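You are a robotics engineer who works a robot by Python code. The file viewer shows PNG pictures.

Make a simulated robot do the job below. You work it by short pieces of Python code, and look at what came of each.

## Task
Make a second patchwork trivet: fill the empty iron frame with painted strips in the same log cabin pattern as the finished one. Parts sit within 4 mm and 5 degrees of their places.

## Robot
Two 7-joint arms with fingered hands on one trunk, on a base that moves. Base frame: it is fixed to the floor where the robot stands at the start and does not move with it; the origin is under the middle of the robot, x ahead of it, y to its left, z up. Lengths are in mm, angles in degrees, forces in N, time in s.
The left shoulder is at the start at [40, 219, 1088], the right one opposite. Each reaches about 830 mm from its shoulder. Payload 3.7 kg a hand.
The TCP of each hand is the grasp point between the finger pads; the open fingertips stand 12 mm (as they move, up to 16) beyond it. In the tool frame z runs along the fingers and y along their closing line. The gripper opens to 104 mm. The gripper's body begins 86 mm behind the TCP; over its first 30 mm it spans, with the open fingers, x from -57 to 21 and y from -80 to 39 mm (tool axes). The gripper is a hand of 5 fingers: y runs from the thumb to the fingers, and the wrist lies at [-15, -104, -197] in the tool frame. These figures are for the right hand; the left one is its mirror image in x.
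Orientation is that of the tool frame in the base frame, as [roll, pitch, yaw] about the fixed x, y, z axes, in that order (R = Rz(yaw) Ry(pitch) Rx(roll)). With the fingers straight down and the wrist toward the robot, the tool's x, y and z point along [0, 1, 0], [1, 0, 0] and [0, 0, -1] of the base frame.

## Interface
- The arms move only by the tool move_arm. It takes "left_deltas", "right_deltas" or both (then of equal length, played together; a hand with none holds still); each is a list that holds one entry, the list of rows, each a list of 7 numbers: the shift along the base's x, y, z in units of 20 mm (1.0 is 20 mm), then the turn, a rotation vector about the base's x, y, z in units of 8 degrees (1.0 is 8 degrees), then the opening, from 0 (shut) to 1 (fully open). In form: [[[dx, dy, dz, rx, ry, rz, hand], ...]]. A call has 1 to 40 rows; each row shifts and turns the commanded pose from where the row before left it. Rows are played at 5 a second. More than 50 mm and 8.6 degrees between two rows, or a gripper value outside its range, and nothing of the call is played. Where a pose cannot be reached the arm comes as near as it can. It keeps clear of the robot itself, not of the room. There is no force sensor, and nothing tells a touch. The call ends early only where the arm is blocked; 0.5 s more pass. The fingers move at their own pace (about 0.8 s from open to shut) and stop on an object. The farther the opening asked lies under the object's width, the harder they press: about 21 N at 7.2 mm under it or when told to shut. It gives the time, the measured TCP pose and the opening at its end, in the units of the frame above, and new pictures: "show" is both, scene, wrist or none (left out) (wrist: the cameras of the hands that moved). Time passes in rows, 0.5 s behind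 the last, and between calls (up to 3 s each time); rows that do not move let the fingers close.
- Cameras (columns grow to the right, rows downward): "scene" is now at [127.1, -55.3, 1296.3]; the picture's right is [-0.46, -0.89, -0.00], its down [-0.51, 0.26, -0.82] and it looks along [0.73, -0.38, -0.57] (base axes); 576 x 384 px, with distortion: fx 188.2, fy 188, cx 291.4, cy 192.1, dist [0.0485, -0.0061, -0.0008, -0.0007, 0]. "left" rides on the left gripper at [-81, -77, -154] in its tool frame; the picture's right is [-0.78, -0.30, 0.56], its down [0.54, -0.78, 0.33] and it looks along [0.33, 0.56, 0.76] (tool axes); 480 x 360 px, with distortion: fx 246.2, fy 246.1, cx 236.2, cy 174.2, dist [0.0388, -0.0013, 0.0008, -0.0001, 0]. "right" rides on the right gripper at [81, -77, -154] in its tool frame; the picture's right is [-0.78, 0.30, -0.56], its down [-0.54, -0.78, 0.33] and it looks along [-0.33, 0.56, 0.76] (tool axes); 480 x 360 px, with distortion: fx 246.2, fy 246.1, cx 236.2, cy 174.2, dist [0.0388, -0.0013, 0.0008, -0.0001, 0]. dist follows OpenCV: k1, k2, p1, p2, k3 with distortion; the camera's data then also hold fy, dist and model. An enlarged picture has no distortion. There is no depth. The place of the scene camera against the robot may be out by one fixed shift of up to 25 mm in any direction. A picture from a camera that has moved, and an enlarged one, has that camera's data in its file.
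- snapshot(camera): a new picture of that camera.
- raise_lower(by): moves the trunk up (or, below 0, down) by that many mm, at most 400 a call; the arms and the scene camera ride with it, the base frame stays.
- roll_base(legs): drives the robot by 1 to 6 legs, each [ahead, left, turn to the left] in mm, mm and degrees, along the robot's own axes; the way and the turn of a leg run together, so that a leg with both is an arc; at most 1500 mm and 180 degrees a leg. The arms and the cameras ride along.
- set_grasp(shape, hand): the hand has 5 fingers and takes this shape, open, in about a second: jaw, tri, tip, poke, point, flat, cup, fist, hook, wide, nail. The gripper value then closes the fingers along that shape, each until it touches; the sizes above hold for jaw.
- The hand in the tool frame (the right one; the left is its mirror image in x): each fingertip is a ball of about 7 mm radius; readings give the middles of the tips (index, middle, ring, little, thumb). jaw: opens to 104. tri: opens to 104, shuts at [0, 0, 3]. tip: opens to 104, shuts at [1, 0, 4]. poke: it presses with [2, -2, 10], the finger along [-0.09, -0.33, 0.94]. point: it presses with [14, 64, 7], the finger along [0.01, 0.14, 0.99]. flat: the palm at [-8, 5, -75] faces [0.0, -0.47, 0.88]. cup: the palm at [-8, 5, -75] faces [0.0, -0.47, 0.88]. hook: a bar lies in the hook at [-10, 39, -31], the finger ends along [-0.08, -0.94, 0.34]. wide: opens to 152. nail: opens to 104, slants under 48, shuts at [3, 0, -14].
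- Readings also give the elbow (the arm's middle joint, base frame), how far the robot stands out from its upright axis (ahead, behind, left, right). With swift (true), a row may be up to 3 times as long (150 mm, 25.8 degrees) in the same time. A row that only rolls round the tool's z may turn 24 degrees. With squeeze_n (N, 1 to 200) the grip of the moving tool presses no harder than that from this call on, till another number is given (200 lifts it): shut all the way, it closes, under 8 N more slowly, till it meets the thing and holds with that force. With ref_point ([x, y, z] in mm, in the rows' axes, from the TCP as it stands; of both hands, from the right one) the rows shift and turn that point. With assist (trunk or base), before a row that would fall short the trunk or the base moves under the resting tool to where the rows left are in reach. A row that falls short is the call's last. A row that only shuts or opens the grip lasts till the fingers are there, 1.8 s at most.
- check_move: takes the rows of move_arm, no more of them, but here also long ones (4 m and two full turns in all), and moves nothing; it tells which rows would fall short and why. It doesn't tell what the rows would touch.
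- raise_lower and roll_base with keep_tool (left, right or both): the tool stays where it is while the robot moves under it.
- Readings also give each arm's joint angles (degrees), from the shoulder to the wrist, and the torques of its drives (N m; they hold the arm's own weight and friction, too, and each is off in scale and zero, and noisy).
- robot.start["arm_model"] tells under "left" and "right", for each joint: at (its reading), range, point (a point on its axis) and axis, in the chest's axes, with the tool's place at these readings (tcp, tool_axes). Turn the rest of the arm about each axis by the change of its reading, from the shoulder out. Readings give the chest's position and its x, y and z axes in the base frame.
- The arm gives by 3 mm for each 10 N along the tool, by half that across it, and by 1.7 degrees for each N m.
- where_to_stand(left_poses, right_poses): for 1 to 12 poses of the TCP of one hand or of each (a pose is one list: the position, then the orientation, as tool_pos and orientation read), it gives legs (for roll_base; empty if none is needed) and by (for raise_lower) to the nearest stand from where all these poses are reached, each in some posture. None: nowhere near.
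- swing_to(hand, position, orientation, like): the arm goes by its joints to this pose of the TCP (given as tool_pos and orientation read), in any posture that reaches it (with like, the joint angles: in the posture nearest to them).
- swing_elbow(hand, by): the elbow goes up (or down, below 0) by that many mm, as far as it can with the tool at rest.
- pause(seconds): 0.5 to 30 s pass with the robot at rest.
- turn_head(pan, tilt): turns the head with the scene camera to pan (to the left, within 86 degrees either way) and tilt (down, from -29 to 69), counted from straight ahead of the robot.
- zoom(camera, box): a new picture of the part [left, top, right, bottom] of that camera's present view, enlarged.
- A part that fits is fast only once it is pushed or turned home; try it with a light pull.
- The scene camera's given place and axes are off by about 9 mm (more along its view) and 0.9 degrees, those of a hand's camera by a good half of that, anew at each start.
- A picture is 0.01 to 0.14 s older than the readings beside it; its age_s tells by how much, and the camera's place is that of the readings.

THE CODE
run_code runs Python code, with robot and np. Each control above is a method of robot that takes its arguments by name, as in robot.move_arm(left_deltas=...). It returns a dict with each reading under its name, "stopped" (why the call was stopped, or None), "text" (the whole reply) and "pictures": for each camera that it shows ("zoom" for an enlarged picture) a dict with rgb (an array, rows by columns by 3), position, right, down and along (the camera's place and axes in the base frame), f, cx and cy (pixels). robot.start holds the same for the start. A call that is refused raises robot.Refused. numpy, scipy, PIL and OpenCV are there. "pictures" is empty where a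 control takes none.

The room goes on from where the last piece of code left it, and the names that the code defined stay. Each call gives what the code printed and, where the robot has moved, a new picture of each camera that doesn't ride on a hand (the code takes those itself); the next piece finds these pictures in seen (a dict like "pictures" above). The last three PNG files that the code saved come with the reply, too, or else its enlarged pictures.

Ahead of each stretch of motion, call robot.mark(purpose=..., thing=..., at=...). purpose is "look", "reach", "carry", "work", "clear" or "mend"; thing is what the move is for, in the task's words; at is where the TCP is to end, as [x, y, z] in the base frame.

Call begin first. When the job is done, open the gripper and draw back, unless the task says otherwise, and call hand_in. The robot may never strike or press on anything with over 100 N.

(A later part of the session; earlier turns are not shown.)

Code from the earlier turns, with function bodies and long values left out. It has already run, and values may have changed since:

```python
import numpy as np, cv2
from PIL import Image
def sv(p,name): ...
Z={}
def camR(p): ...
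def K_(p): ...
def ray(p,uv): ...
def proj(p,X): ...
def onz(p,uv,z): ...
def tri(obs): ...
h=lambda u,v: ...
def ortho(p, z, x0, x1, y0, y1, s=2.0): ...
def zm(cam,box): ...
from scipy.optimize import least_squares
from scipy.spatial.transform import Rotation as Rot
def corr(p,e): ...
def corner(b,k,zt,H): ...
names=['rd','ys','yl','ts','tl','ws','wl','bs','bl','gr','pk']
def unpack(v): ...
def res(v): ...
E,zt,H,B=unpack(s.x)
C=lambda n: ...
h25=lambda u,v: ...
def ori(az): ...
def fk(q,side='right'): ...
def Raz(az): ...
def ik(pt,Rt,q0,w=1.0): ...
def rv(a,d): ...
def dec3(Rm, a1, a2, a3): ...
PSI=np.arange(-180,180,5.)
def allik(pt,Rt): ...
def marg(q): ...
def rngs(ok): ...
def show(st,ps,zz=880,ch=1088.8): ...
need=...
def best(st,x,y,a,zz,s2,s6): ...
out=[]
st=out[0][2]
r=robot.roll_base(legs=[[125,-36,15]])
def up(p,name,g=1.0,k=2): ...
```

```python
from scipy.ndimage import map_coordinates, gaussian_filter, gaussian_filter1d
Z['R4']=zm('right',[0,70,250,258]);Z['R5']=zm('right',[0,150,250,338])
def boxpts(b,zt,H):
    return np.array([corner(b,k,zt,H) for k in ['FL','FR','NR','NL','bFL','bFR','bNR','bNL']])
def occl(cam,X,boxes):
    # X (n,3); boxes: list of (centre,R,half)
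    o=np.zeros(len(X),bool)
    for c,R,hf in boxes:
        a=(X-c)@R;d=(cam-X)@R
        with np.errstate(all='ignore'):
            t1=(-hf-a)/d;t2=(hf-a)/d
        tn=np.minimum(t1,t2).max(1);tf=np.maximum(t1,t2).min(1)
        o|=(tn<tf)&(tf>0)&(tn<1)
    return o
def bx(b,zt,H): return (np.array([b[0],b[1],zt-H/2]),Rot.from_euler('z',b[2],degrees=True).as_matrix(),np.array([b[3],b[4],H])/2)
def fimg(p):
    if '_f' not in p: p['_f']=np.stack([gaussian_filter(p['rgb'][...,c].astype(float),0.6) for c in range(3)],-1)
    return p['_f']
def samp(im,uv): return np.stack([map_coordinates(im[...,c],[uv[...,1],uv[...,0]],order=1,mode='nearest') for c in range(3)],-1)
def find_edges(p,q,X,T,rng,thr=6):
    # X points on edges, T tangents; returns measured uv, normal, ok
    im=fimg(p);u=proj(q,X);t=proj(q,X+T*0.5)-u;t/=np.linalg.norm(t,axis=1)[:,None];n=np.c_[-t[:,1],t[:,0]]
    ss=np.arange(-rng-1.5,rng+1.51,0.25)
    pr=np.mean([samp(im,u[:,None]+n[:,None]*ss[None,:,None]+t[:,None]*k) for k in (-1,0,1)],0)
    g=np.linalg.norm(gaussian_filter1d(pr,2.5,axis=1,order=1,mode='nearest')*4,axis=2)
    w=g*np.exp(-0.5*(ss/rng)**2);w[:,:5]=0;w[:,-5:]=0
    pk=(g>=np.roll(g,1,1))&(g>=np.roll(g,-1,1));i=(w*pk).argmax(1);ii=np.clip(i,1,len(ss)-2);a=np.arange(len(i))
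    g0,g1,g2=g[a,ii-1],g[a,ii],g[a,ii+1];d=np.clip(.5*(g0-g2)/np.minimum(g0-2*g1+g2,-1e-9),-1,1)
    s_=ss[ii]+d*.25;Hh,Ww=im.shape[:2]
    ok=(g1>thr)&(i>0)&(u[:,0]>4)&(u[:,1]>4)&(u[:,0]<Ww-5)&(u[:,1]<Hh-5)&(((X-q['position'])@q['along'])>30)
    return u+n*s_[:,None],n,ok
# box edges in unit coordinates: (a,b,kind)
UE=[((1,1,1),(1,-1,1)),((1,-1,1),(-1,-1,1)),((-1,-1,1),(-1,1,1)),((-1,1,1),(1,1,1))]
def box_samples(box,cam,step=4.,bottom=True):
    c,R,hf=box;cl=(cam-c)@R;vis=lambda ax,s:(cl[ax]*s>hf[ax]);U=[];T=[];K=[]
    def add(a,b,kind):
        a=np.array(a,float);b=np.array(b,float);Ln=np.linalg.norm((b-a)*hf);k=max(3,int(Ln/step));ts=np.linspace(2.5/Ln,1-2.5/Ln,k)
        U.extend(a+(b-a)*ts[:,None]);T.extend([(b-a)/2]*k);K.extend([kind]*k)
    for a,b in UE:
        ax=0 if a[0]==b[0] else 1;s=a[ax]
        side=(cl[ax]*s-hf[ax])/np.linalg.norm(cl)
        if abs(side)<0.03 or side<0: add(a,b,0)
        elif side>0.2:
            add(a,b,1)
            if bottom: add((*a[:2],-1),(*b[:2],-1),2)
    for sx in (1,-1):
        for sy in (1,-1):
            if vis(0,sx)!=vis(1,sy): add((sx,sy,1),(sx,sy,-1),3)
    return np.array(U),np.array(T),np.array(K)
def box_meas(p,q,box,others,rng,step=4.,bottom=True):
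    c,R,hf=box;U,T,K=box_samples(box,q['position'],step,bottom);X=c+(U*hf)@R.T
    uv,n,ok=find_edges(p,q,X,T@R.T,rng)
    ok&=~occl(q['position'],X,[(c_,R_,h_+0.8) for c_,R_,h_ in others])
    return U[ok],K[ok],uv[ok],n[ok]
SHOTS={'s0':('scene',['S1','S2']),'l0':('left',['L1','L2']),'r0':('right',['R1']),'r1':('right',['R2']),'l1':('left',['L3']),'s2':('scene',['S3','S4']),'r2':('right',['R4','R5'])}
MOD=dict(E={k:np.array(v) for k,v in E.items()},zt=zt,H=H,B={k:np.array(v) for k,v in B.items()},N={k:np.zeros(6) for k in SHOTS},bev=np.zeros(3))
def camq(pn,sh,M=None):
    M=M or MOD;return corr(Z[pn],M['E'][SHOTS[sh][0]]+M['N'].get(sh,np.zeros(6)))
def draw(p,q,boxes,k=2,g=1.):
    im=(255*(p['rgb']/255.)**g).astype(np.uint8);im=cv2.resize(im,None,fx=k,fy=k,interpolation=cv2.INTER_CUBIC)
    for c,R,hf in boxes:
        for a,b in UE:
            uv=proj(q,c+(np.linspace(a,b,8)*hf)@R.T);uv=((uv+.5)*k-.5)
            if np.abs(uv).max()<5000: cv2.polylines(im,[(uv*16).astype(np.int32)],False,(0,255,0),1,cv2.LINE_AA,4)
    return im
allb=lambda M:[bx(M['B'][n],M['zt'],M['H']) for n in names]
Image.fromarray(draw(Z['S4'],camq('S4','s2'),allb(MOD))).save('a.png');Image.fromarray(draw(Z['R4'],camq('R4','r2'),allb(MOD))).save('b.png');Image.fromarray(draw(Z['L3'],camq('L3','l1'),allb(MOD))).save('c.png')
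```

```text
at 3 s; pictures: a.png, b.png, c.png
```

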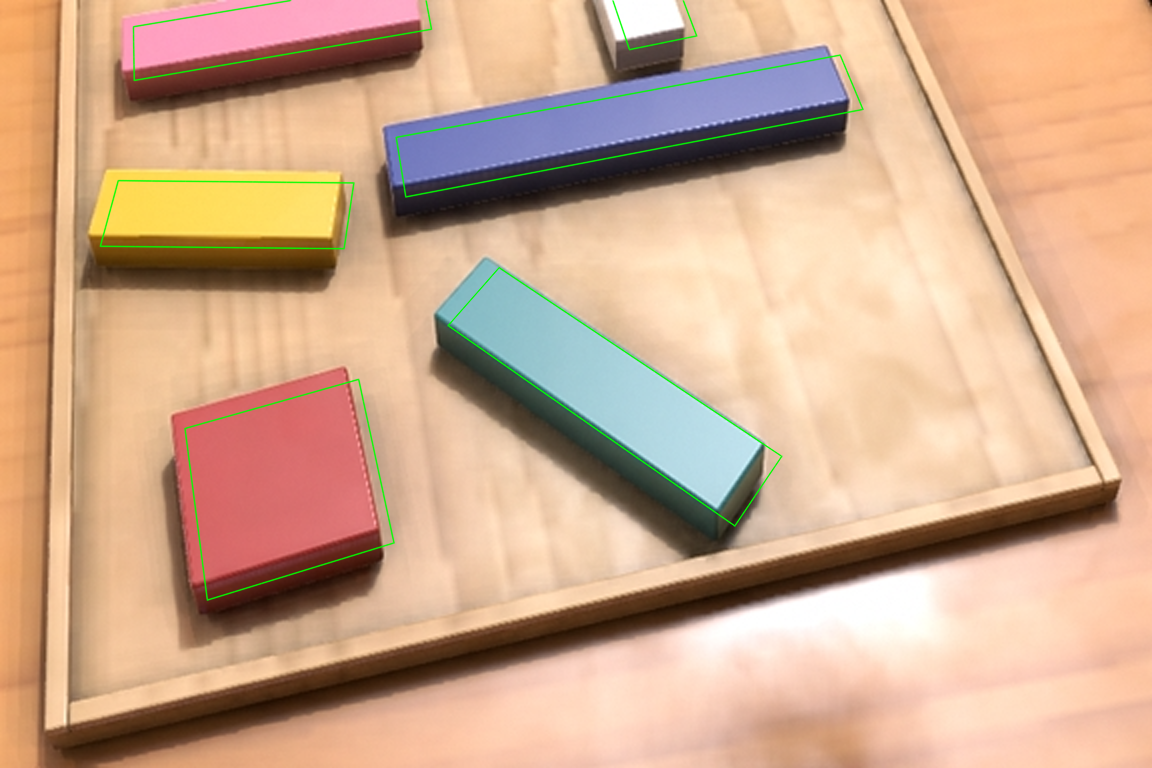

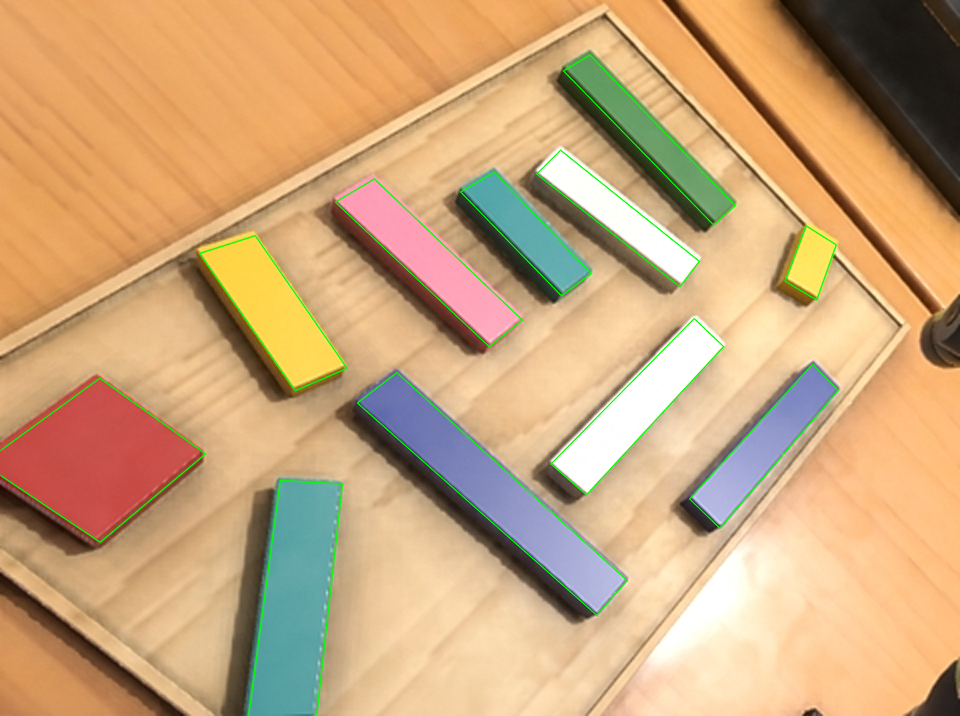

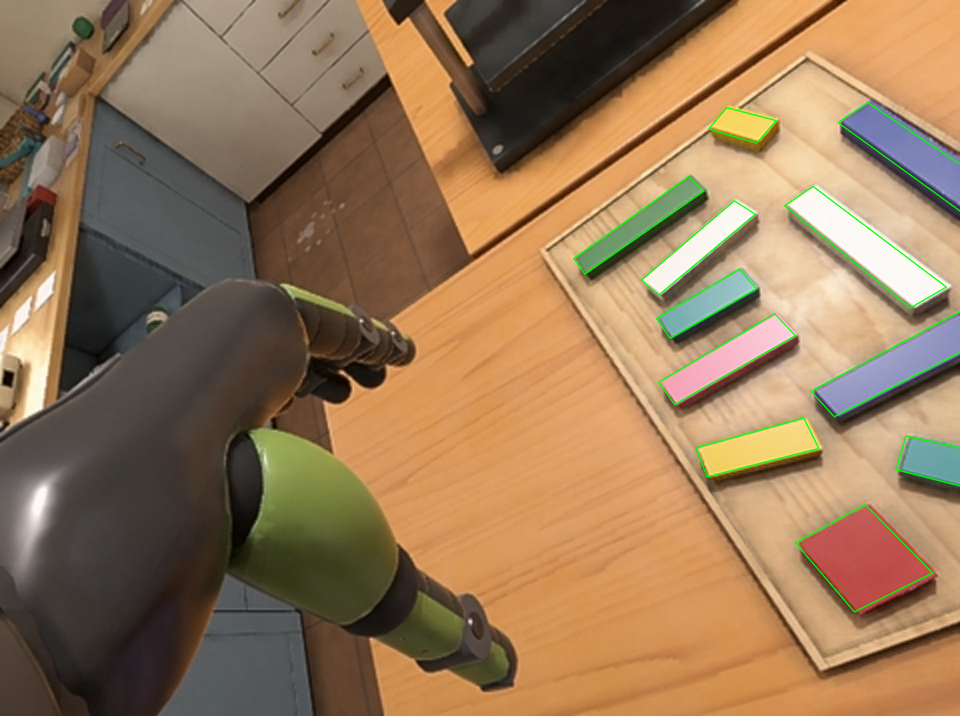

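```python
def fit_shot(pn,sh,pts):
    def f(e):
        q=corr(Z[pn],MOD['E'][SHOTS[sh][0]]+e)
        return np.r_[(proj(q,[x for x,u in pts])-[u for x,u in pts]).ravel(),e/[4,4,4,.2,.2,.2]]
    MOD['N'][sh]=least_squares(f,np.zeros(6)).x
cn=lambda n,k:corner(MOD['B'][n],k,MOD['zt'],MOD['H'])
fit_shot('S4','s2',[(cn('rd','FL'),h(172,414)),(cn('rd','FR'),h(346,366)),(cn('bl','FR'),h(827,45)),(cn('bl','FL'),h(383,127)),(cn('yl','FL'),h(106,169)),(cn('tl','FR'),h(765,445))])
PRES={}  # shot -> names present
NSIG={'s2':[3,3,3,.12,.12,.12]}
ESIG=dict(scene=[12,12,14,.6,.6,.6],left=[3,3,4,.35,.35,.35],right=[3,3,4,.35,.35,.35])
def collect(rng_mm):
    D=[]
    for sh,(cam,pns) in SHOTS.items():
        ns=PRES.get(sh,names);bs_={n:bx(MOD['B'][n],MOD['zt'],MOD['H']) for n in ns}
        for pn in pns:
            q=camq(pn,sh);rows=[]
            for n in ns:
                d=np.linalg.norm(bs_[n][0]-q['position']);rng=max(2.,rng_mm*q['f']/d)
                U,K,uv,nn=box_meas(Z[pn],q,bs_[n],[bs_[o] for o in ns if o!=n],rng,6.)
                if len(U)>5: rows.append((np.full(len(U),names.index(n)),U,K,uv,nn))
            if rows: D.append((sh,pn,*[np.concatenate(c) for c in zip(*rows)]))
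    return D
def pack(M): return np.r_[np.concatenate([M['E'][k] for k in ESIG]),M['zt'],M['H'],M['bev'],np.concatenate([M['B'][n] for n in names]),np.concatenate([M['N'].get(k,np.zeros(6)) for k in SHOTS])]
def unp(v):
    return dict(E={k:v[6*i:6*i+6] for i,k in enumerate(ESIG)},zt=v[18],H=v[19],bev=v[20:23],B={n:v[23+5*i:28+5*i] for i,n in enumerate(names)},N={k:v[78+6*i:84+6*i] for i,k in enumerate(SHOTS)})
def ba(rng_mm,verbose=True):
    global MOD
    D=collect(rng_mm)
    def f(v,split=False):
        M=unp(v);Bm=v[23:78].reshape(-1,5);r=[]
        for sh,pn,idx,U,K,uv,nn in D:
            b=Bm[idx];c,s=np.cos(np.radians(b[:,2])),np.sin(np.radians(b[:,2]))
            dx,dy=U[:,0]*b[:,3]/2,U[:,1]*b[:,4]/2
            z=M['zt']+(U[:,2]-1)*M['H']/2+np.where(K==1,M['bev'][0],0)
            X=np.c_[b[:,0]+c*dx-s*dy,b[:,1]+s*dx+c*dy,z]
            r.append(((proj(camq(pn,sh,M),X)-uv)*nn).sum(1)/np.array([.6,1.0,2.0,1.0])[K])
        if split: return r
        pr=[M['E'][k]/ESIG[k] for k in ESIG]+[M['N'][k]/NSIG.get(k,[.6,.6,.6,.1,.1,.1]) for k in SHOTS]+[M['bev']/.5]
        r=np.concatenate(r);r=np.sign(r)*np.sqrt(np.log1p(r*r))
        return np.r_[r,np.concatenate(pr)]
    s=least_squares(f,pack(MOD),max_nfev=25);MOD=unp(s.x)
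    if verbose:
        sd=unp(np.sqrt(np.diag(np.linalg.inv(s.jac.T@s.jac))))
        print('zt',MOD['zt'],sd['zt'],'H',MOD['H'],MOD['bev'])
        for k in ESIG: print(k,MOD['E'][k],sd['E'][k])
        for k in SHOTS: print(k,MOD['N'][k])
        for n in names: print(n,MOD['B'][n],sd['B'][n][:2])
        print([(d[1],len(r),round(float(np.median(np.abs(r))),2)) for d,r in zip(D,f(s.x,True))])
ba(3,False);ba(1.5,False);ba(1.2)
```

```text
zt 873.7739218503025 3.4216769848084105 H 16.572517979917325 [ 0.08 -0.    0.  ]
scene [17.33  0.15  0.99 -1.26 -0.68 -0.28] [2.31 2.35 2.56 0.1  0.18 0.14]
left [ 1.05 -1.19  0.59 -0.2  -0.53  0.05] [2.06 2.04 2.59 0.14 0.14 0.17]
right [-0.04  3.17 -3.73 -0.   -0.6  -0.07] [2.26 2.15 2.61 0.14 0.12 0.16]
s0 [-0.07 -0.08  0.1  -0.04  0.   -0.03]
l0 [ 0.29  0.12 -0.6  -0.02  0.01 -0.02]
r0 [ 0.19 -0.67 -0.21 -0.05  0.03  0.03]
r1 [-0.14  0.58 -1.27  0.   -0.06 -0.09]
l1 [-0.25 -0.17  0.61  0.01 -0.06  0.03]
s2 [ 2.74  1.99 -2.38  0.   -0.03  0.03]
r2 [-0.05  0.22  1.39  0.04 -0.02  0.04]
rd [545.27 -20.87   5.38  50.79  51.52] [2.36 2.07]
ys [ 906.66 -168.14   19.72   51.55   25.02] [3.8 2.9]
yl [638.46  -8.32 -12.79  24.79  77.62] [2.61 2.2 ]
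ts [766.54 -45.8   -1.28  24.97  77.78] [3.1  2.45]
tl [ 554.6  -115.84  -47.91   24.92  103.35] [2.45 2.2 ]
ws [819.04 -70.06   9.79  25.4  103.74] [3.33 2.58]
wl [ 742.5  -158.17    2.55  130.02   25.27] [3.09 2.55]
bs [ 782.8  -227.83    0.19  129.19   24.84] [3.32 2.77]
bl [ 646.59 -142.51    1.02   24.56  156.62] [2.73 2.37]
gr [879.11 -42.35   0.9   24.72 130.16] [3.59 2.69]
pk [712.79 -29.85   0.9   25.14 103.81] [2.88 2.34]
[('S1', 503, 0.18), ('S2', 339, 0.2), ('L1', 364, 0.22), ('L2', 105, 0.26), ('R1', 540, 0.23), ('R2', 604, 0.17), ('L3', 522, 0.19), ('S3', 490, 0.17), ('S4', 291, 0.17), ('R4', 553, 0.16), ('R5', 286, 0.18)]
at 3 s; pictures: none, as the robot has not moved
```

```python
SHOTS['s0'][1][:]=['S1','S2']
sf,sf2,rf,sd2,dn=camq('SF','s0'),camq('SF2','s2'),camq('RF','r0'),camq('SD2','s2'),camq('done','s0')
for nm,a,b in [('oFL',(98,255),(103,143)),('oFR',(638,113),(638,68)),('oNR',(1037,451),(1058,571)),('oNL',(421,655),(401,685)),('iNL',(435,618),(417,647)),('iFR floor',(629,157),(623,111)),('iFR top',(632,133),(629,90)),('bNL',(420,688),(394,711)),('bNR',(1030,487),(1040,595))]:
    print(nm,tri([(sf,h(*a)),(sf2,h(*b))]))
P=[]
for a,b in [((174,210),(141,59)),((730,196),(715,135)),((1018,522),(1043,598)),((368,545),(336,483))]:
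    t=tri([(dn,h(*a)),(sd2,h(*b))]);print(t);P.append(onz(sd2,h(*b),872)[0])
P=np.array(P);print(np.linalg.norm(P-np.roll(P,1,0),axis=1))
Z['t1']=zm('scene',[378,222,402,238]);Z['t2']=zm('right',[150,300,210,345]);Z['t3']=zm('right',[235,285,295,330])
up(Z['t2'],'a',.6);up(Z['t3'],'b',.6);up(Z['R5'],'c',.7)
```

```text
oFL (array([ 684. , -354.3,  860.5]), array([0.4, 0.4]))
oFR (array([ 678.4, -531.4,  860.6]), array([0.1, 0.1]))
oNR (array([ 500.1, -524.3,  862. ]), array([0.2, 0.2]))
oNL (array([ 507.4, -348.5,  859.8]), array([0.3, 0.3]))
iNL (array([ 514.3, -356.3,  862.4]), array([0.4, 0.4]))
iFR floor (array([ 669.2, -522.5,  852.8]), array([0.2, 0.2]))
iFR top (array([ 671.8, -524.5,  859. ]), array([0.4, 0.4]))
bNL (array([ 505.9, -348.1,  850.9]), array([0.2, 0.2]))
bNR (array([ 501.6, -526.9,  848.3]), array([0.2, 0.2]))
(array([ 654.7, -625.2,  870.7]), array([0.3, 0.3]))
(array([ 592.2, -770. ,  869.9]), array([0.1, 0.1]))
(array([ 448.6, -702. ,  873.2]), array([0.5, 0.5]))
(array([ 512.9, -562.3,  870.5]), array([0.2, 0.2]))
[154.78 156.79 155.56 155.64]
at 3 s; pictures: a.png, b.png, c.png
```

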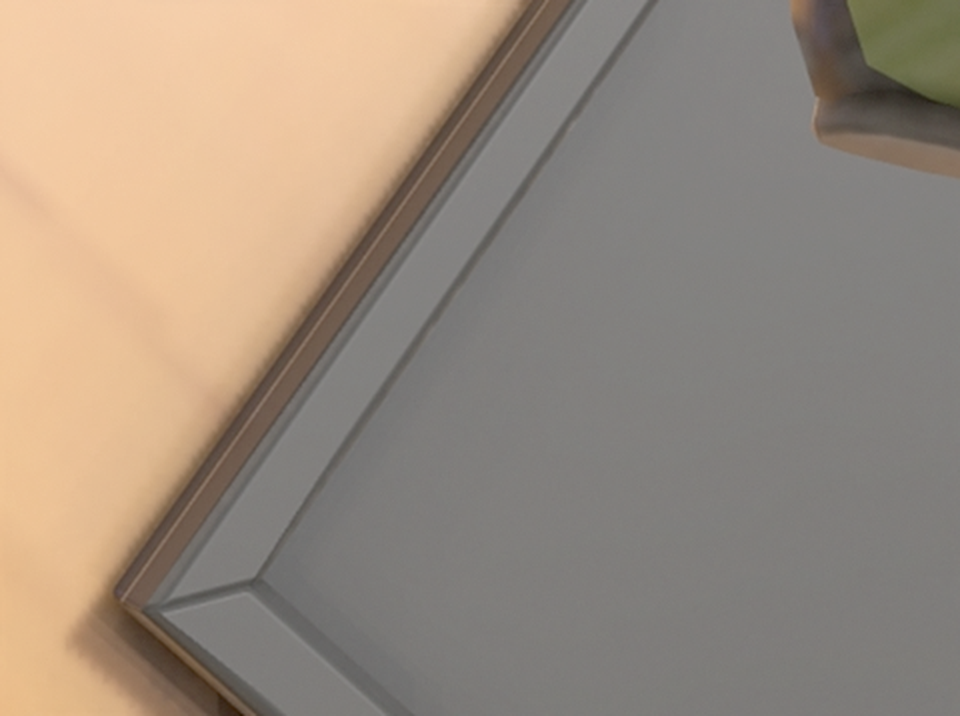

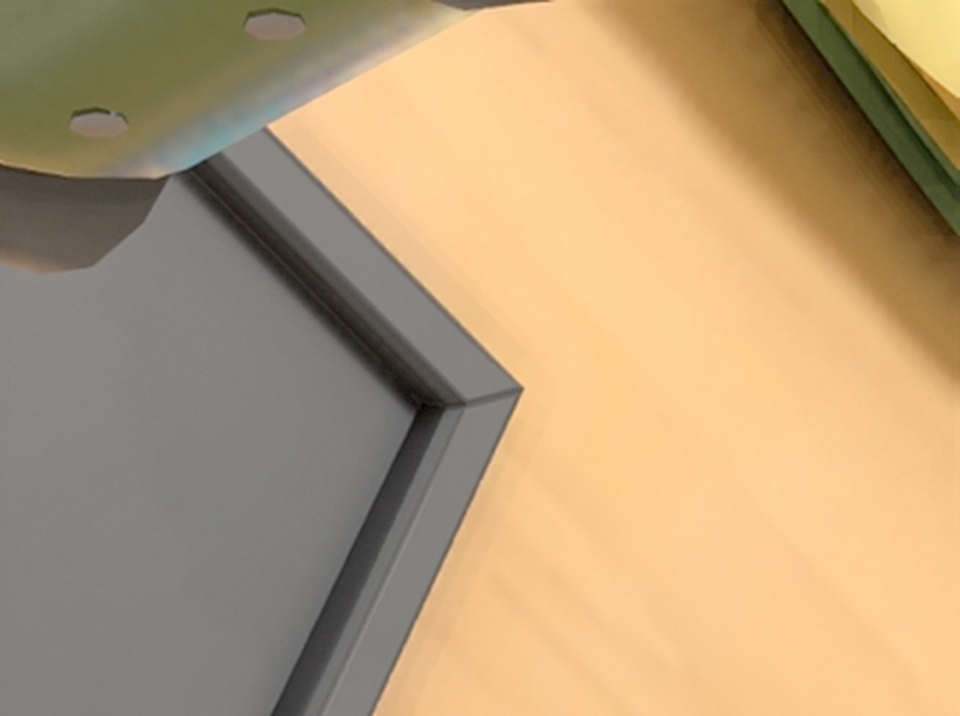

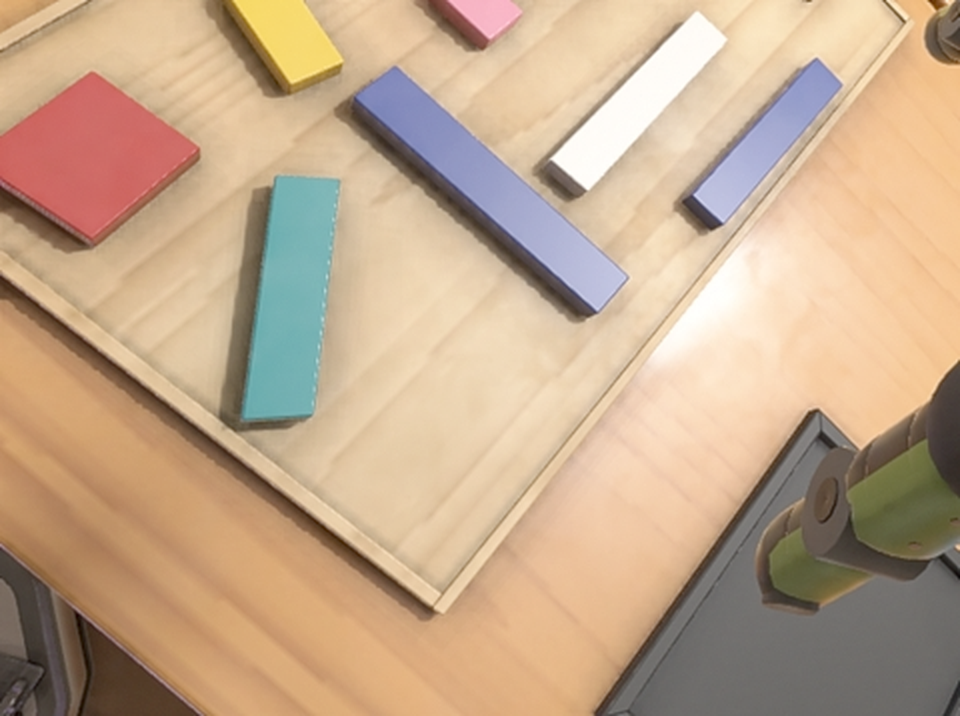

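```python
CH=np.array(r['chest position']);CR=np.array(r['chest axes']).T
qn=np.array(r['right_joint angles'])
def sol(x,y,z,az,s2=-1,s6=-1):
    o,el=allik(CR.T@(np.array([x,y,z],float)-CH),CR.T@Raz(az));out=[]
    for q in o.values():
        for i in range(len(PSI)):
            if marg(q[i])>3 and np.sign(q[i,5])==s6 and (s2==0 or np.sign(q[i,1]-90)==s2) and PSI[i]>0: out.append((PSI[i],q[i],marg(q[i])))
    return sorted(out,key=lambda t:t[0])
for ps,q,mg in sol(812,-72,975,9.8)[::2]:
    path=np.array([CR@fk(qn+(q-qn)*t)[0]+CH for t in np.linspace(0,1,21)])
    a,b=path[0],path[-1];d=(b-a)/np.linalg.norm(b-a);tt=np.clip((path-a)@d,0,np.linalg.norm(b-a));dev=np.linalg.norm(path-a-np.outer(tt,d),axis=1)
    print(ps,q.round(0),round(mg),'dev',dev.max().round(0),'min',path.min(0).round(0),'max',path.max(0).round(0))
```

```text
5.0 [ 54.   4.  -3.  77.   2. -94.   6.] 21 dev 386.0 min [ 578. -518.  975.] max [ 879.  -72. 1458.]
15.0 [ 55.  10. -11.  77.  10. -93.  12.] 22 dev 376.0 min [ 578. -495.  975.] max [ 886.  -72. 1449.]
25.0 [ 56.  16. -20.  77.  18. -91.  19.] 24 dev 366.0 min [ 578. -472.  975.] max [ 893.  -72. 1439.]
35.0 [ 59.  21. -29.  77.  25. -89.  25.] 26 dev 356.0 min [ 578. -449.  975.] max [ 897.  -72. 1429.]
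45.0 [ 62.  26. -38.  77.  33. -86.  30.] 29 dev 345.0 min [ 578. -426.  975.] max [ 901.  -72. 1417.]
55.0 [ 67.  30. -48.  77.  40. -82.  35.] 33 dev 332.0 min [ 578. -402.  975.] max [ 903.  -72. 1404.]
65.0 [ 73.  34. -59.  77.  47. -78.  40.] 37 dev 317.0 min [ 578. -377.  975.] max [ 904.  -72. 1390.]
75.0 [ 79.  36. -71.  77.  53. -73.  44.] 42 dev 300.0 min [ 578. -354.  975.] max [ 904.  -72. 1375.]
85.0 [ 87.  38. -84.  77.  60. -67.  48.] 48 dev 281.0 min [ 578. -329.  975.] max [ 901.  -72. 1360.]
95.0 [ 94.  38. -96.  77.  66. -62.  51.] 51 dev 260.0 min [ 578. -302.  975.] max [ 895.  -72. 1344.]
105.0 [ 102.   36. -109.   77.   72.  -56.   54.] 38 dev 235.0 min [ 578. -276.  975.] max [ 887.  -72. 1327.]
115.0 [ 108.   34. -121.   77.   79.  -49.   56.] 26 dev 210.0 min [ 578. -251.  975.] max [ 876.  -62. 1310.]
125.0 [ 114.   30. -132.   77.   85.  -43.   57.] 15 dev 184.0 min [ 578. -228.  969.] max [ 859.  -41. 1292.]
135.0 [ 118.   26. -142.   77.   93.  -37.   58.] 5 dev 160.0 min [ 577. -217.  960.] max [ 841.  -14. 1278.]
at 3 s; pictures: none, as the robot has not moved
```

```python
robot.mark(purpose="reach",thing="short white strip",at=[819,-70,874])
r=robot.set_grasp(shape='tri',hand='right');print(r['right_fingertips'],r['right_finger_gap'])
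try:
    r=robot.swing_to(hand='right',position=[816,-70,965],orientation=ori(9.8),like=[90,38,-90,77,63,-64,50]);print(r['text'])
except robot.Refused as e: print('refused',e)
```

```text
[[8.1, 57.6, 2.6], [-9.5, 58.8, 4.3], [-26.1, -6.6, -52.4], [-38.1, -8.6, -56.1], [-0.1, -59.2, 2.4]] 102.1
clock: 9.2
left_tool_pos: [680.7, 231.9, 1202.7]
left_orientation: [-179.8, 0.0, 104.7]
left_finger_gap: 103.7
left_shape: jaw
left_fingertips: [[-6.6, 58.1, 3.5], [11.0, 58.8, 4.1], [27.7, 59.6, -0.5], [43.3, 56.8, -19.2], [0.4, -58.8, 1.6]]
left_joint angles: [92.8, 12.1, -42.5, 70.7, 42.9, -108.6, 35.8]
left_joint torques: [15.87, 0.79, 3.1, 2.9, -0.66, 1.1, 0.0]
left_elbow: [396.3, 333.3, 1197.3]
right_tool_pos: [815.9, -70.1, 965.5]
right_orientation: [-180.0, -0.1, 99.6]
right_finger_gap: 102.1
right_shape: tri
right_fingertips: [[8.1, 57.6, 2.6], [-9.5, 58.8, 4.3], [-25.3, -7.1, -55.5], [-35.3, -7.8, -61.3], [-1.0, -60.6, 2.4]]
right_joint angles: [89.9, 37.1, -90.2, 75.6, 62.5, -63.7, 50.1]
right_joint torques: [25.74, 1.23, 8.34, 0.09, -0.4, 0.39, 0.1]
right_elbow: [521.2, -325.9, 1163.5]
trunk travel left (down, up): [-405.0, 66.0]
robot x, y, heading: [128.3, -20.4, 14.5]
stands out: [729.0, 343.0, 349.0, 461.0]
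chest position: [129.6, -20.1, 1166.1]
chest axes: [[0.9674, 0.2531, -0.0017], [-0.2531, 0.9674, 0.0004], [0.0017, 0.0001, 1.0]]
head pan, tilt: [-27.2, 34.7]
at 9 s; pictures: scene
```

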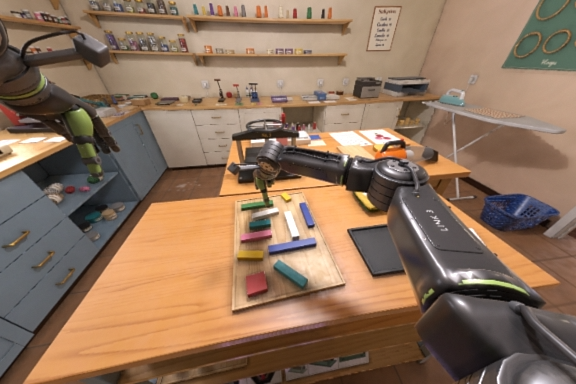

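```python
Z['Ra']=robot.snapshot(camera='right')['pictures']['right']
Z['Rb']=zm('right',[0,120,320,360]);Z['Rc']=zm('right',[100,0,340,180])
SHOTS['r3']=('right',['Rb','Rc']);MOD['N']['r3']=np.zeros(6)
for n,f in zip(['Ra','Rb','Rc'],'abc'): Image.fromarray(draw(Z[n],camq(n,'r3'),allb(MOD))).save(f+'.png')
```

```text
at 9 s; pictures: a.png, b.png, c.png
```

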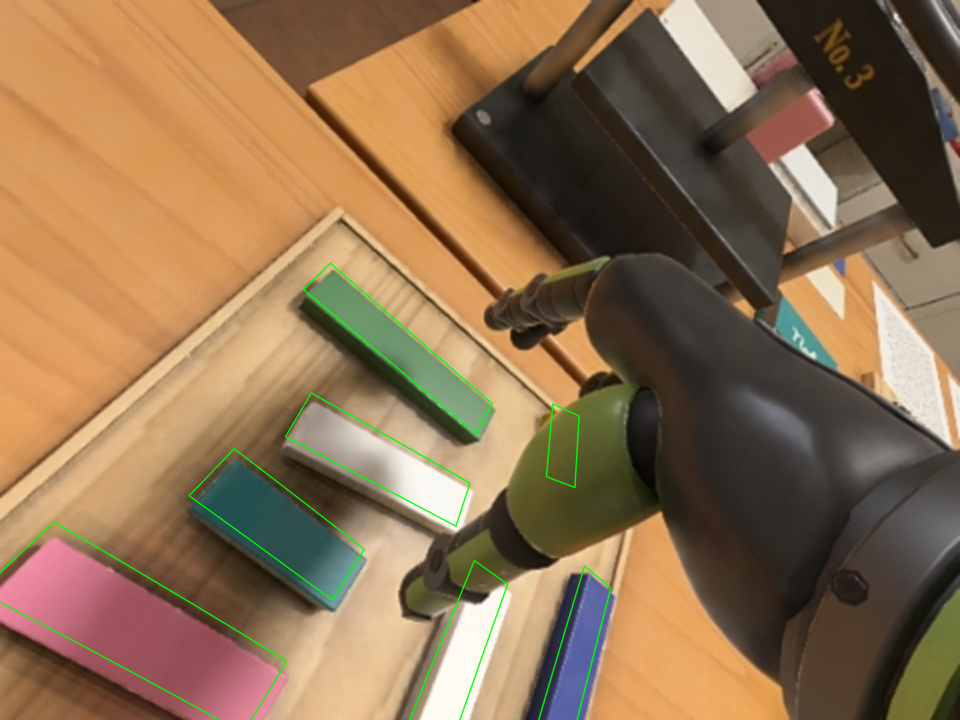

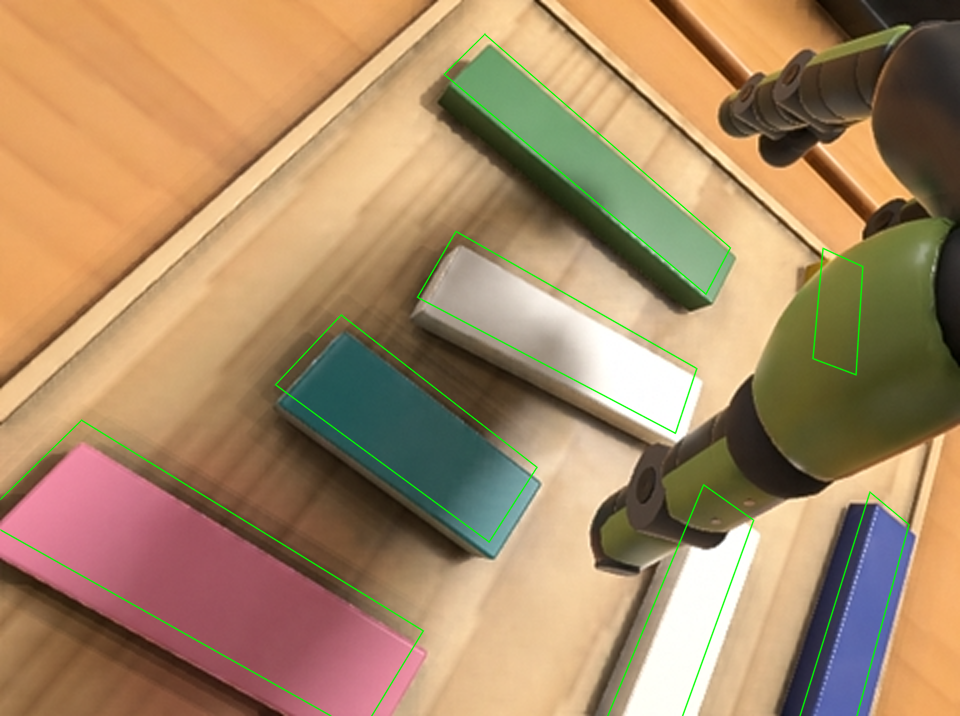

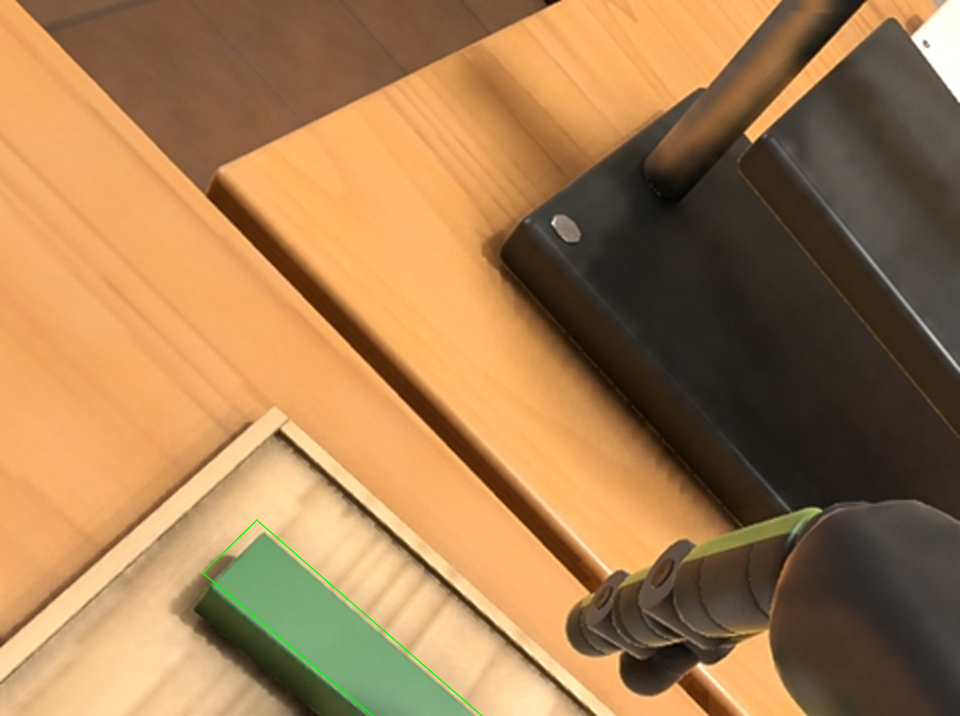

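```python
def colok(n,c):
    R_,G_,B_=c[...,0]+1,c[...,1]+1,c[...,2]+1;k=n[0]
    if k=='r': return (R_>1.45*G_)&(R_>60)&(G_<1.35*B_)
    if k=='y': return (B_<0.66*G_)&(R_>G_)&(G_>0.62*R_)&(R_>80)
    if k=='t': return (G_>1.15*R_)&(B_>1.1*R_)&(G_>0.8*B_)
    if k=='w': return (B_>0.8*R_)&(R_>105)&(B_<1.15*R_)
    if k=='b': return (B_>1.15*R_)&(B_>1.12*G_)
    if k=='g': return (G_>1.15*R_)&(G_>1.1*B_)
    if k=='p': return (R_>1.2*G_)&(B_>G_)
def box_meas(p,q,box,others,rng,step=4.,bottom=True,name=None):
    c,R,hf=box;U,T,K=box_samples(box,q['position'],step,bottom);X=c+(U*hf)@R.T
    uv,n,ok=find_edges(p,q,X,T@R.T,rng)
    ok&=~occl(q['position'],X,[(c_,R_,h_+0.5) for c_,R_,h_ in others])
    if name:
        Ui=np.clip(U*hf,-(hf-3),hf-3);Ui[:,2]=hf[2]
        ok&=colok(name,samp(fimg(p),proj(q,c+Ui@R.T)))
    return U[ok],K[ok],uv[ok],n[ok]
def collect(rng_mm):
    D=[]
    for sh,(cam,pns) in SHOTS.items():
        ns=PRES.get(sh,names);bs_={n:bx(MOD['B'][n],MOD['zt'],MOD['H']) for n in ns}
        for pn in pns:
            q=camq(pn,sh);rows=[]
            for n in ns:
                if (bs_[n][0]-q['position'])@q['along']<80: continue
                d=np.linalg.norm(bs_[n][0]-q['position']);rng=max(2.,rng_mm*q['f']/d)
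                U,K,uv,nn=box_meas(Z[pn],q,bs_[n],[bs_[o] for o in ns if o!=n],rng,6.,name=n)
                if len(U)>5: rows.append((np.full(len(U),names.index(n)),U,K,uv,nn))
            if rows: D.append((sh,pn,*[np.concatenate(c) for c in zip(*rows)]))
    return D
SHOTS['r3']=('right',['Rb'])
fit_shot('Rb','r3',[(cn('gr','FL'),h(490,46)),(cn('gr','FR'),h(736,257)),(cn('ts','FL'),h(343,332)),(cn('ts','FR'),h(541,484)),(cn('ts','NR'),h(493,558)),(cn('pk','FL'),h(85,442)),(cn('pk','FR'),h(427,653)),(cn('bs','FR'),h(914,533))])
print(MOD['N']['r3'])
ba(2,False);ba(1.2)
Image.fromarray(draw(Z['Rb'],camq('Rb','r3'),allb(MOD))).save('a.png')
```

```text
[-1.71 -4.86  1.56 -0.07 -0.02  0.09]
zt 879.6307107889252 2.603619340984986 H 16.254910811427322 [0.14 0.   0.  ]
scene [14.28 -1.11  2.3  -1.17 -0.55 -0.24] [2.02 2.25 2.47 0.09 0.12 0.1 ]
left [ 1.59  0.03 -1.1  -0.06 -0.53  0.05] [2.01 1.93 2.51 0.1  0.12 0.13]
right [-2.77  0.97 -5.42 -0.09 -0.38 -0.04] [2.03 1.99 2.52 0.09 0.08 0.1 ]
s0 [-0.12 -0.14  0.11 -0.05 -0.01 -0.01]
l0 [ 0.18  0.11 -0.8   0.    0.01 -0.03]
r0 [ 0.5  -1.06 -0.4  -0.02  0.01  0.08]
r1 [-0.24  0.4  -1.12  0.02 -0.1  -0.06]
l1 [-0.11 -0.1   0.77 -0.01 -0.06  0.04]
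s2 [ 3.78  3.4  -2.72  0.02 -0.01  0.01]
r2 [-0.1   0.89  1.1   0.   -0.02  0.01]
r3 [-0.27 -0.19  0.3  -0.    0.08 -0.04]
rd [543.72 -21.01   5.28  50.22  50.9 ] [2.11 1.89]
ys [ 901.33 -167.44   19.56   51.03   24.81] [2.52 2.18]
yl [635.86  -8.82 -12.87  24.6   76.69] [2.15 1.93]
ts [762.6  -46.1   -1.37  24.81  76.87] [2.27 2.02]
tl [ 552.8  -114.84  -48.05   24.65  102.15] [2.18 1.93]
ws [814.56 -70.22   9.81  25.01 102.59] [2.33 2.07]
wl [ 738.69 -157.16    2.39  128.77   25.03] [2.33 2.05]
bs [ 778.58 -226.17    0.04  128.05   24.6 ] [2.44 2.12]
bl [ 643.78 -141.45    0.96   24.37  154.83] [2.25 1.99]
gr [874.11 -42.98   0.94  24.5  128.67] [2.38 2.12]
pk [709.35 -30.26   0.83  25.14 102.59] [2.21 1.98]
[('S1', 502, 0.2), ('S2', 332, 0.2), ('L1', 360, 0.22), ('L2', 103, 0.27), ('R1', 539, 0.21), ('R2', 599, 0.17), ('L3', 519, 0.19), ('S3', 488, 0.16), ('S4', 289, 0.19), ('R4', 573, 0.18), ('R5', 299, 0.16), ('Rb', 257, 0.24)]
at 9 s; pictures: a.png
```

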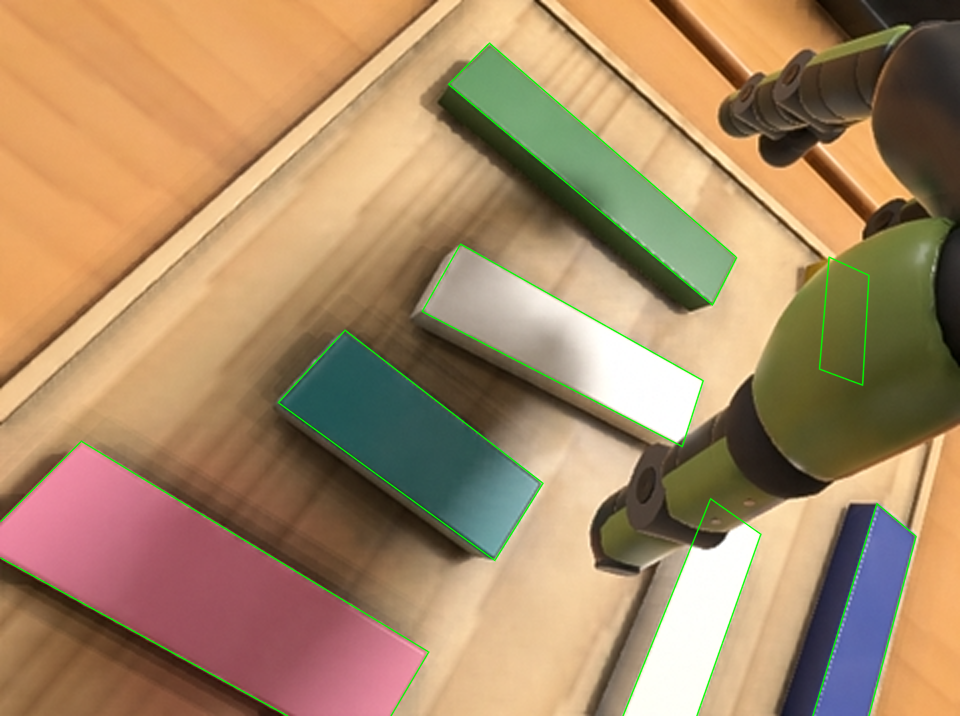

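```python
def pose(r): return np.array(r['right_tool_pos']),Rot.from_euler('xyz',r['right_orientation'],degrees=True).as_matrix()
def tipsw(r):
    p,R=pose(r);return p+np.array(r['right_fingertips'])@R.T
def zoom_at(cam,base,X,w):
    u=proj(base,X)[0];Hh,Ww=base['rgb'].shape[:2];hh=w*Hh/Ww
    x0=np.clip(u[0]-w/2,0,Ww-w);y0=np.clip(u[1]-hh/2,0,Hh-hh)
    return zm(cam,[x0,y0,x0+w,y0+hh])
def balls(im,q,X,k,rad=7,col=(255,0,0)):
    for x in X:
        d=x-q['position'];dn=d/np.linalg.norm(d);a=np.cross(dn,[0,0,1.]);a/=np.linalg.norm(a);b=np.cross(dn,a);t=np.linspace(0,2*np.pi,40)
        uv=(proj(q,x+rad*(np.outer(np.cos(t),a)+np.outer(np.sin(t),b)))+.5)*k-.5
        cv2.polylines(im,[(uv*16).astype(np.int32)],True,col,1,cv2.LINE_AA,4)
    return im
T=tipsw(r);RA=r
Z['Ri']=zoom_at('right',Z['Ra'],T[:2].mean(0),80);Z['Rt']=zoom_at('right',Z['Ra'],T[4],80)
Z['S5']=zoom_at('scene',seen['scene'],(T[4]+T[0])/2-[0,0,50],108)
SHOTS['s3']=('scene',['S5']);MOD['N']['s3']=MOD['N']['s2'].copy();NSIG['s3']=NSIG['s2']
Image.fromarray(balls(draw(Z['Ri'],camq('Ri','r3'),[],2,.6),camq('Ri','r3'),T[:2],2)).save('a.png')
Image.fromarray(balls(draw(Z['Rt'],camq('Rt','r3'),[],2,.6),camq('Rt','r3'),T[4:],2)).save('b.png')
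Image.fromarray(balls(draw(Z['S5'],camq('S5','s3'),allb(MOD),2,.6),camq('S5','s3'),T[[0,1,4]],2)).save('c.png')
```

```text
at 9 s; pictures: a.png, b.png, c.png
```

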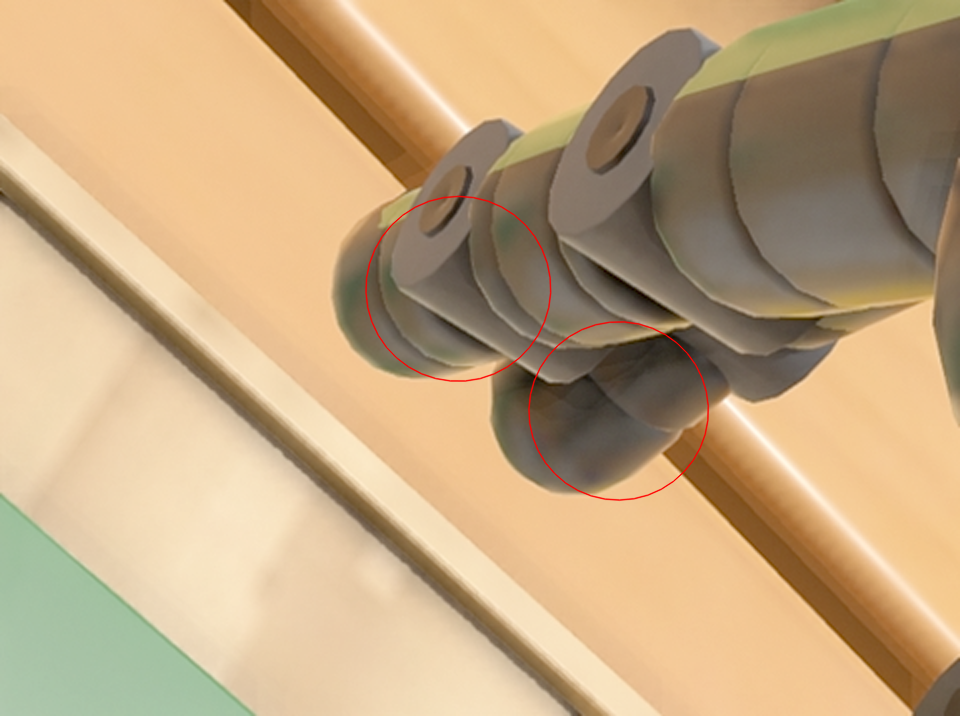

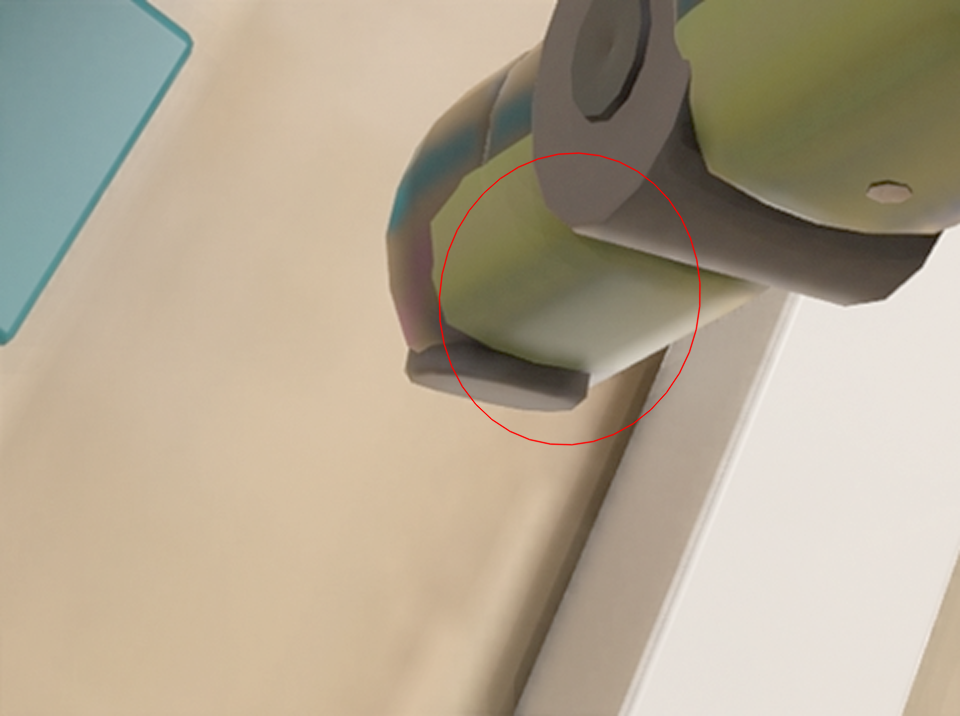

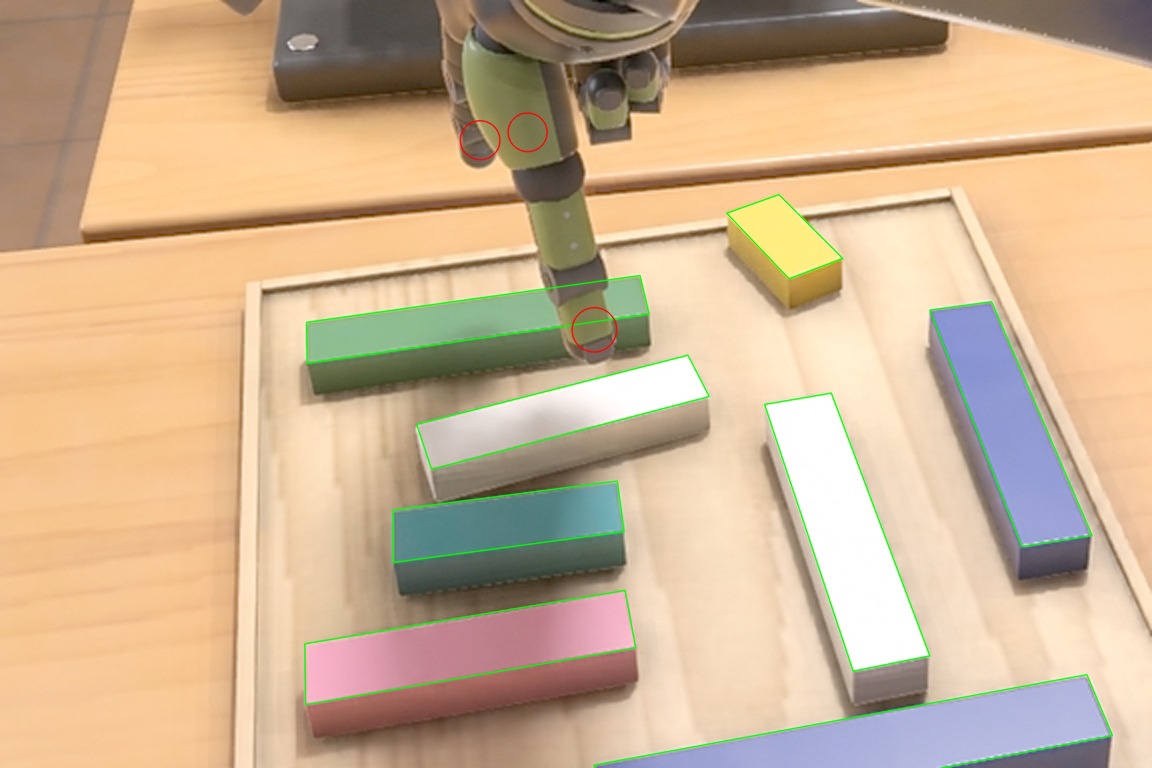

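```python
TIPOBS=[('Ri','r3',T[0],h(420,288),.7),('Ri','r3',T[1],h(578,405),.7),('Rt','r3',T[4],h(522,258),1.2),('S5','s3',T[0],h(478,148),1.),('S5','s3',T[4],h(589,336),1.2)]
def extra(M):
    r=[]
    for pn,sh,X,uv,sg in TIPOBS:
        q=corr(Z[pn],M['E']['right']) if SHOTS[sh][0]=='right' else camq(pn,sh,M)
        r.append((proj(q,X)[0]-uv)*((X-q['position'])@q['along'])/q['f']/sg)
    return np.concatenate(r)
def ba(rng_mm,verbose=True):
    global MOD
    D=collect(rng_mm)
    def f(v,split=False):
        M=unp(v);Bm=v[23:78].reshape(-1,5);r=[]
        for sh,pn,idx,U,K,uv,nn in D:
            b=Bm[idx];c,s=np.cos(np.radians(b[:,2])),np.sin(np.radians(b[:,2]))
            dx,dy=U[:,0]*b[:,3]/2,U[:,1]*b[:,4]/2
            z=M['zt']+(U[:,2]-1)*M['H']/2+np.where(K==1,M['bev'][0],0)
            X=np.c_[b[:,0]+c*dx-s*dy,b[:,1]+s*dx+c*dy,z]
            r.append(((proj(camq(pn,sh,M),X)-uv)*nn).sum(1)/np.array([.6,1.0,2.0,1.0])[K])
        if split: return r
        pr=[M['E'][k]/ESIG[k] for k in ESIG]+[M['N'][k]/NSIG.get(k,[.6,.6,.6,.1,.1,.1]) for k in SHOTS]+[M['bev']/.5,extra(M)]
        r=np.concatenate(r);r=np.sign(r)*np.sqrt(np.log1p(r*r))
        return np.r_[r,np.concatenate(pr)]
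    s=least_squares(f,pack(MOD),max_nfev=25);MOD=unp(s.x)
    if verbose:
        sd=unp(np.sqrt(np.diag(np.linalg.inv(s.jac.T@s.jac))))
        print('zt',MOD['zt'],sd['zt'],'H',MOD['H'],MOD['bev'],'tips',extra(MOD))
        for k in ESIG: print(k,MOD['E'][k],sd['E'][k])
        for k in SHOTS: print(k,MOD['N'][k])
        for n in names: print(n,MOD['B'][n],sd['B'][n][:2])
ba(1.2,False);ba(1.0)
```

```text
zt 882.652782513735 1.2785363132034702 H 16.174105896707058 [0.13 0.   0.  ] tips [ 0.11 -0.2   0.32  0.19  0.18  0.27 -0.48 -0.29  0.36  0.34]
scene [15.75 -3.6   0.3  -1.17 -0.53 -0.24] [1.17 0.92 1.52 0.08 0.1  0.09]
left [ 0.85 -1.2  -4.08 -0.05 -0.51  0.05] [1.01 0.96 1.3  0.1  0.11 0.11]
right [-0.12  1.06 -7.84 -0.11 -0.37 -0.03] [0.51 0.52 1.38 0.08 0.07 0.09]
s0 [-0.23 -0.25  0.24 -0.04 -0.02 -0.01]
l0 [ 0.16  0.06 -0.83 -0.    0.01 -0.03]
r0 [ 0.52 -1.07 -0.4  -0.02  0.    0.08]
r1 [-0.21  0.35 -1.13  0.02 -0.1  -0.06]
l1 [-0.13 -0.11  0.74 -0.   -0.06  0.04]
s2 [ 3.59  3.42 -2.83  0.03 -0.02  0.01]
r2 [-0.21  0.91  0.96  0.   -0.04  0.01]
r3 [-0.38 -0.22  0.45 -0.    0.08 -0.04]
s3 [ 3.06  2.7  -3.09 -0.02  0.02 -0.  ]
rd [543.27 -22.32   5.26  50.23  50.92] [1.03 0.61]
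ys [ 901.   -168.94   19.56   51.02   24.84] [1.45 0.63]
yl [635.44 -10.16 -12.88  24.62  76.73] [1.09 0.57]
ts [762.22 -47.49  -1.35  24.83  76.88] [1.21 0.55]
tl [ 552.32 -116.2   -48.07   24.67  102.19] [1.04 0.61]
ws [814.21 -71.62   9.8   25.   102.68] [1.28 0.57]
wl [ 738.3  -158.6     2.36  128.84   25.03] [1.22 0.56]
bs [ 778.19 -227.68    0.03  128.14   24.51] [1.3  0.61]
bl [ 643.34 -142.85    0.94   24.37  154.9 ] [1.11 0.57]
gr [873.77 -44.4    0.94  24.5  128.74] [1.37 0.6 ]
pk [708.97 -31.65   0.81  25.11 102.65] [1.16 0.55]
at 9 s; pictures: none, as the robot has not moved
```

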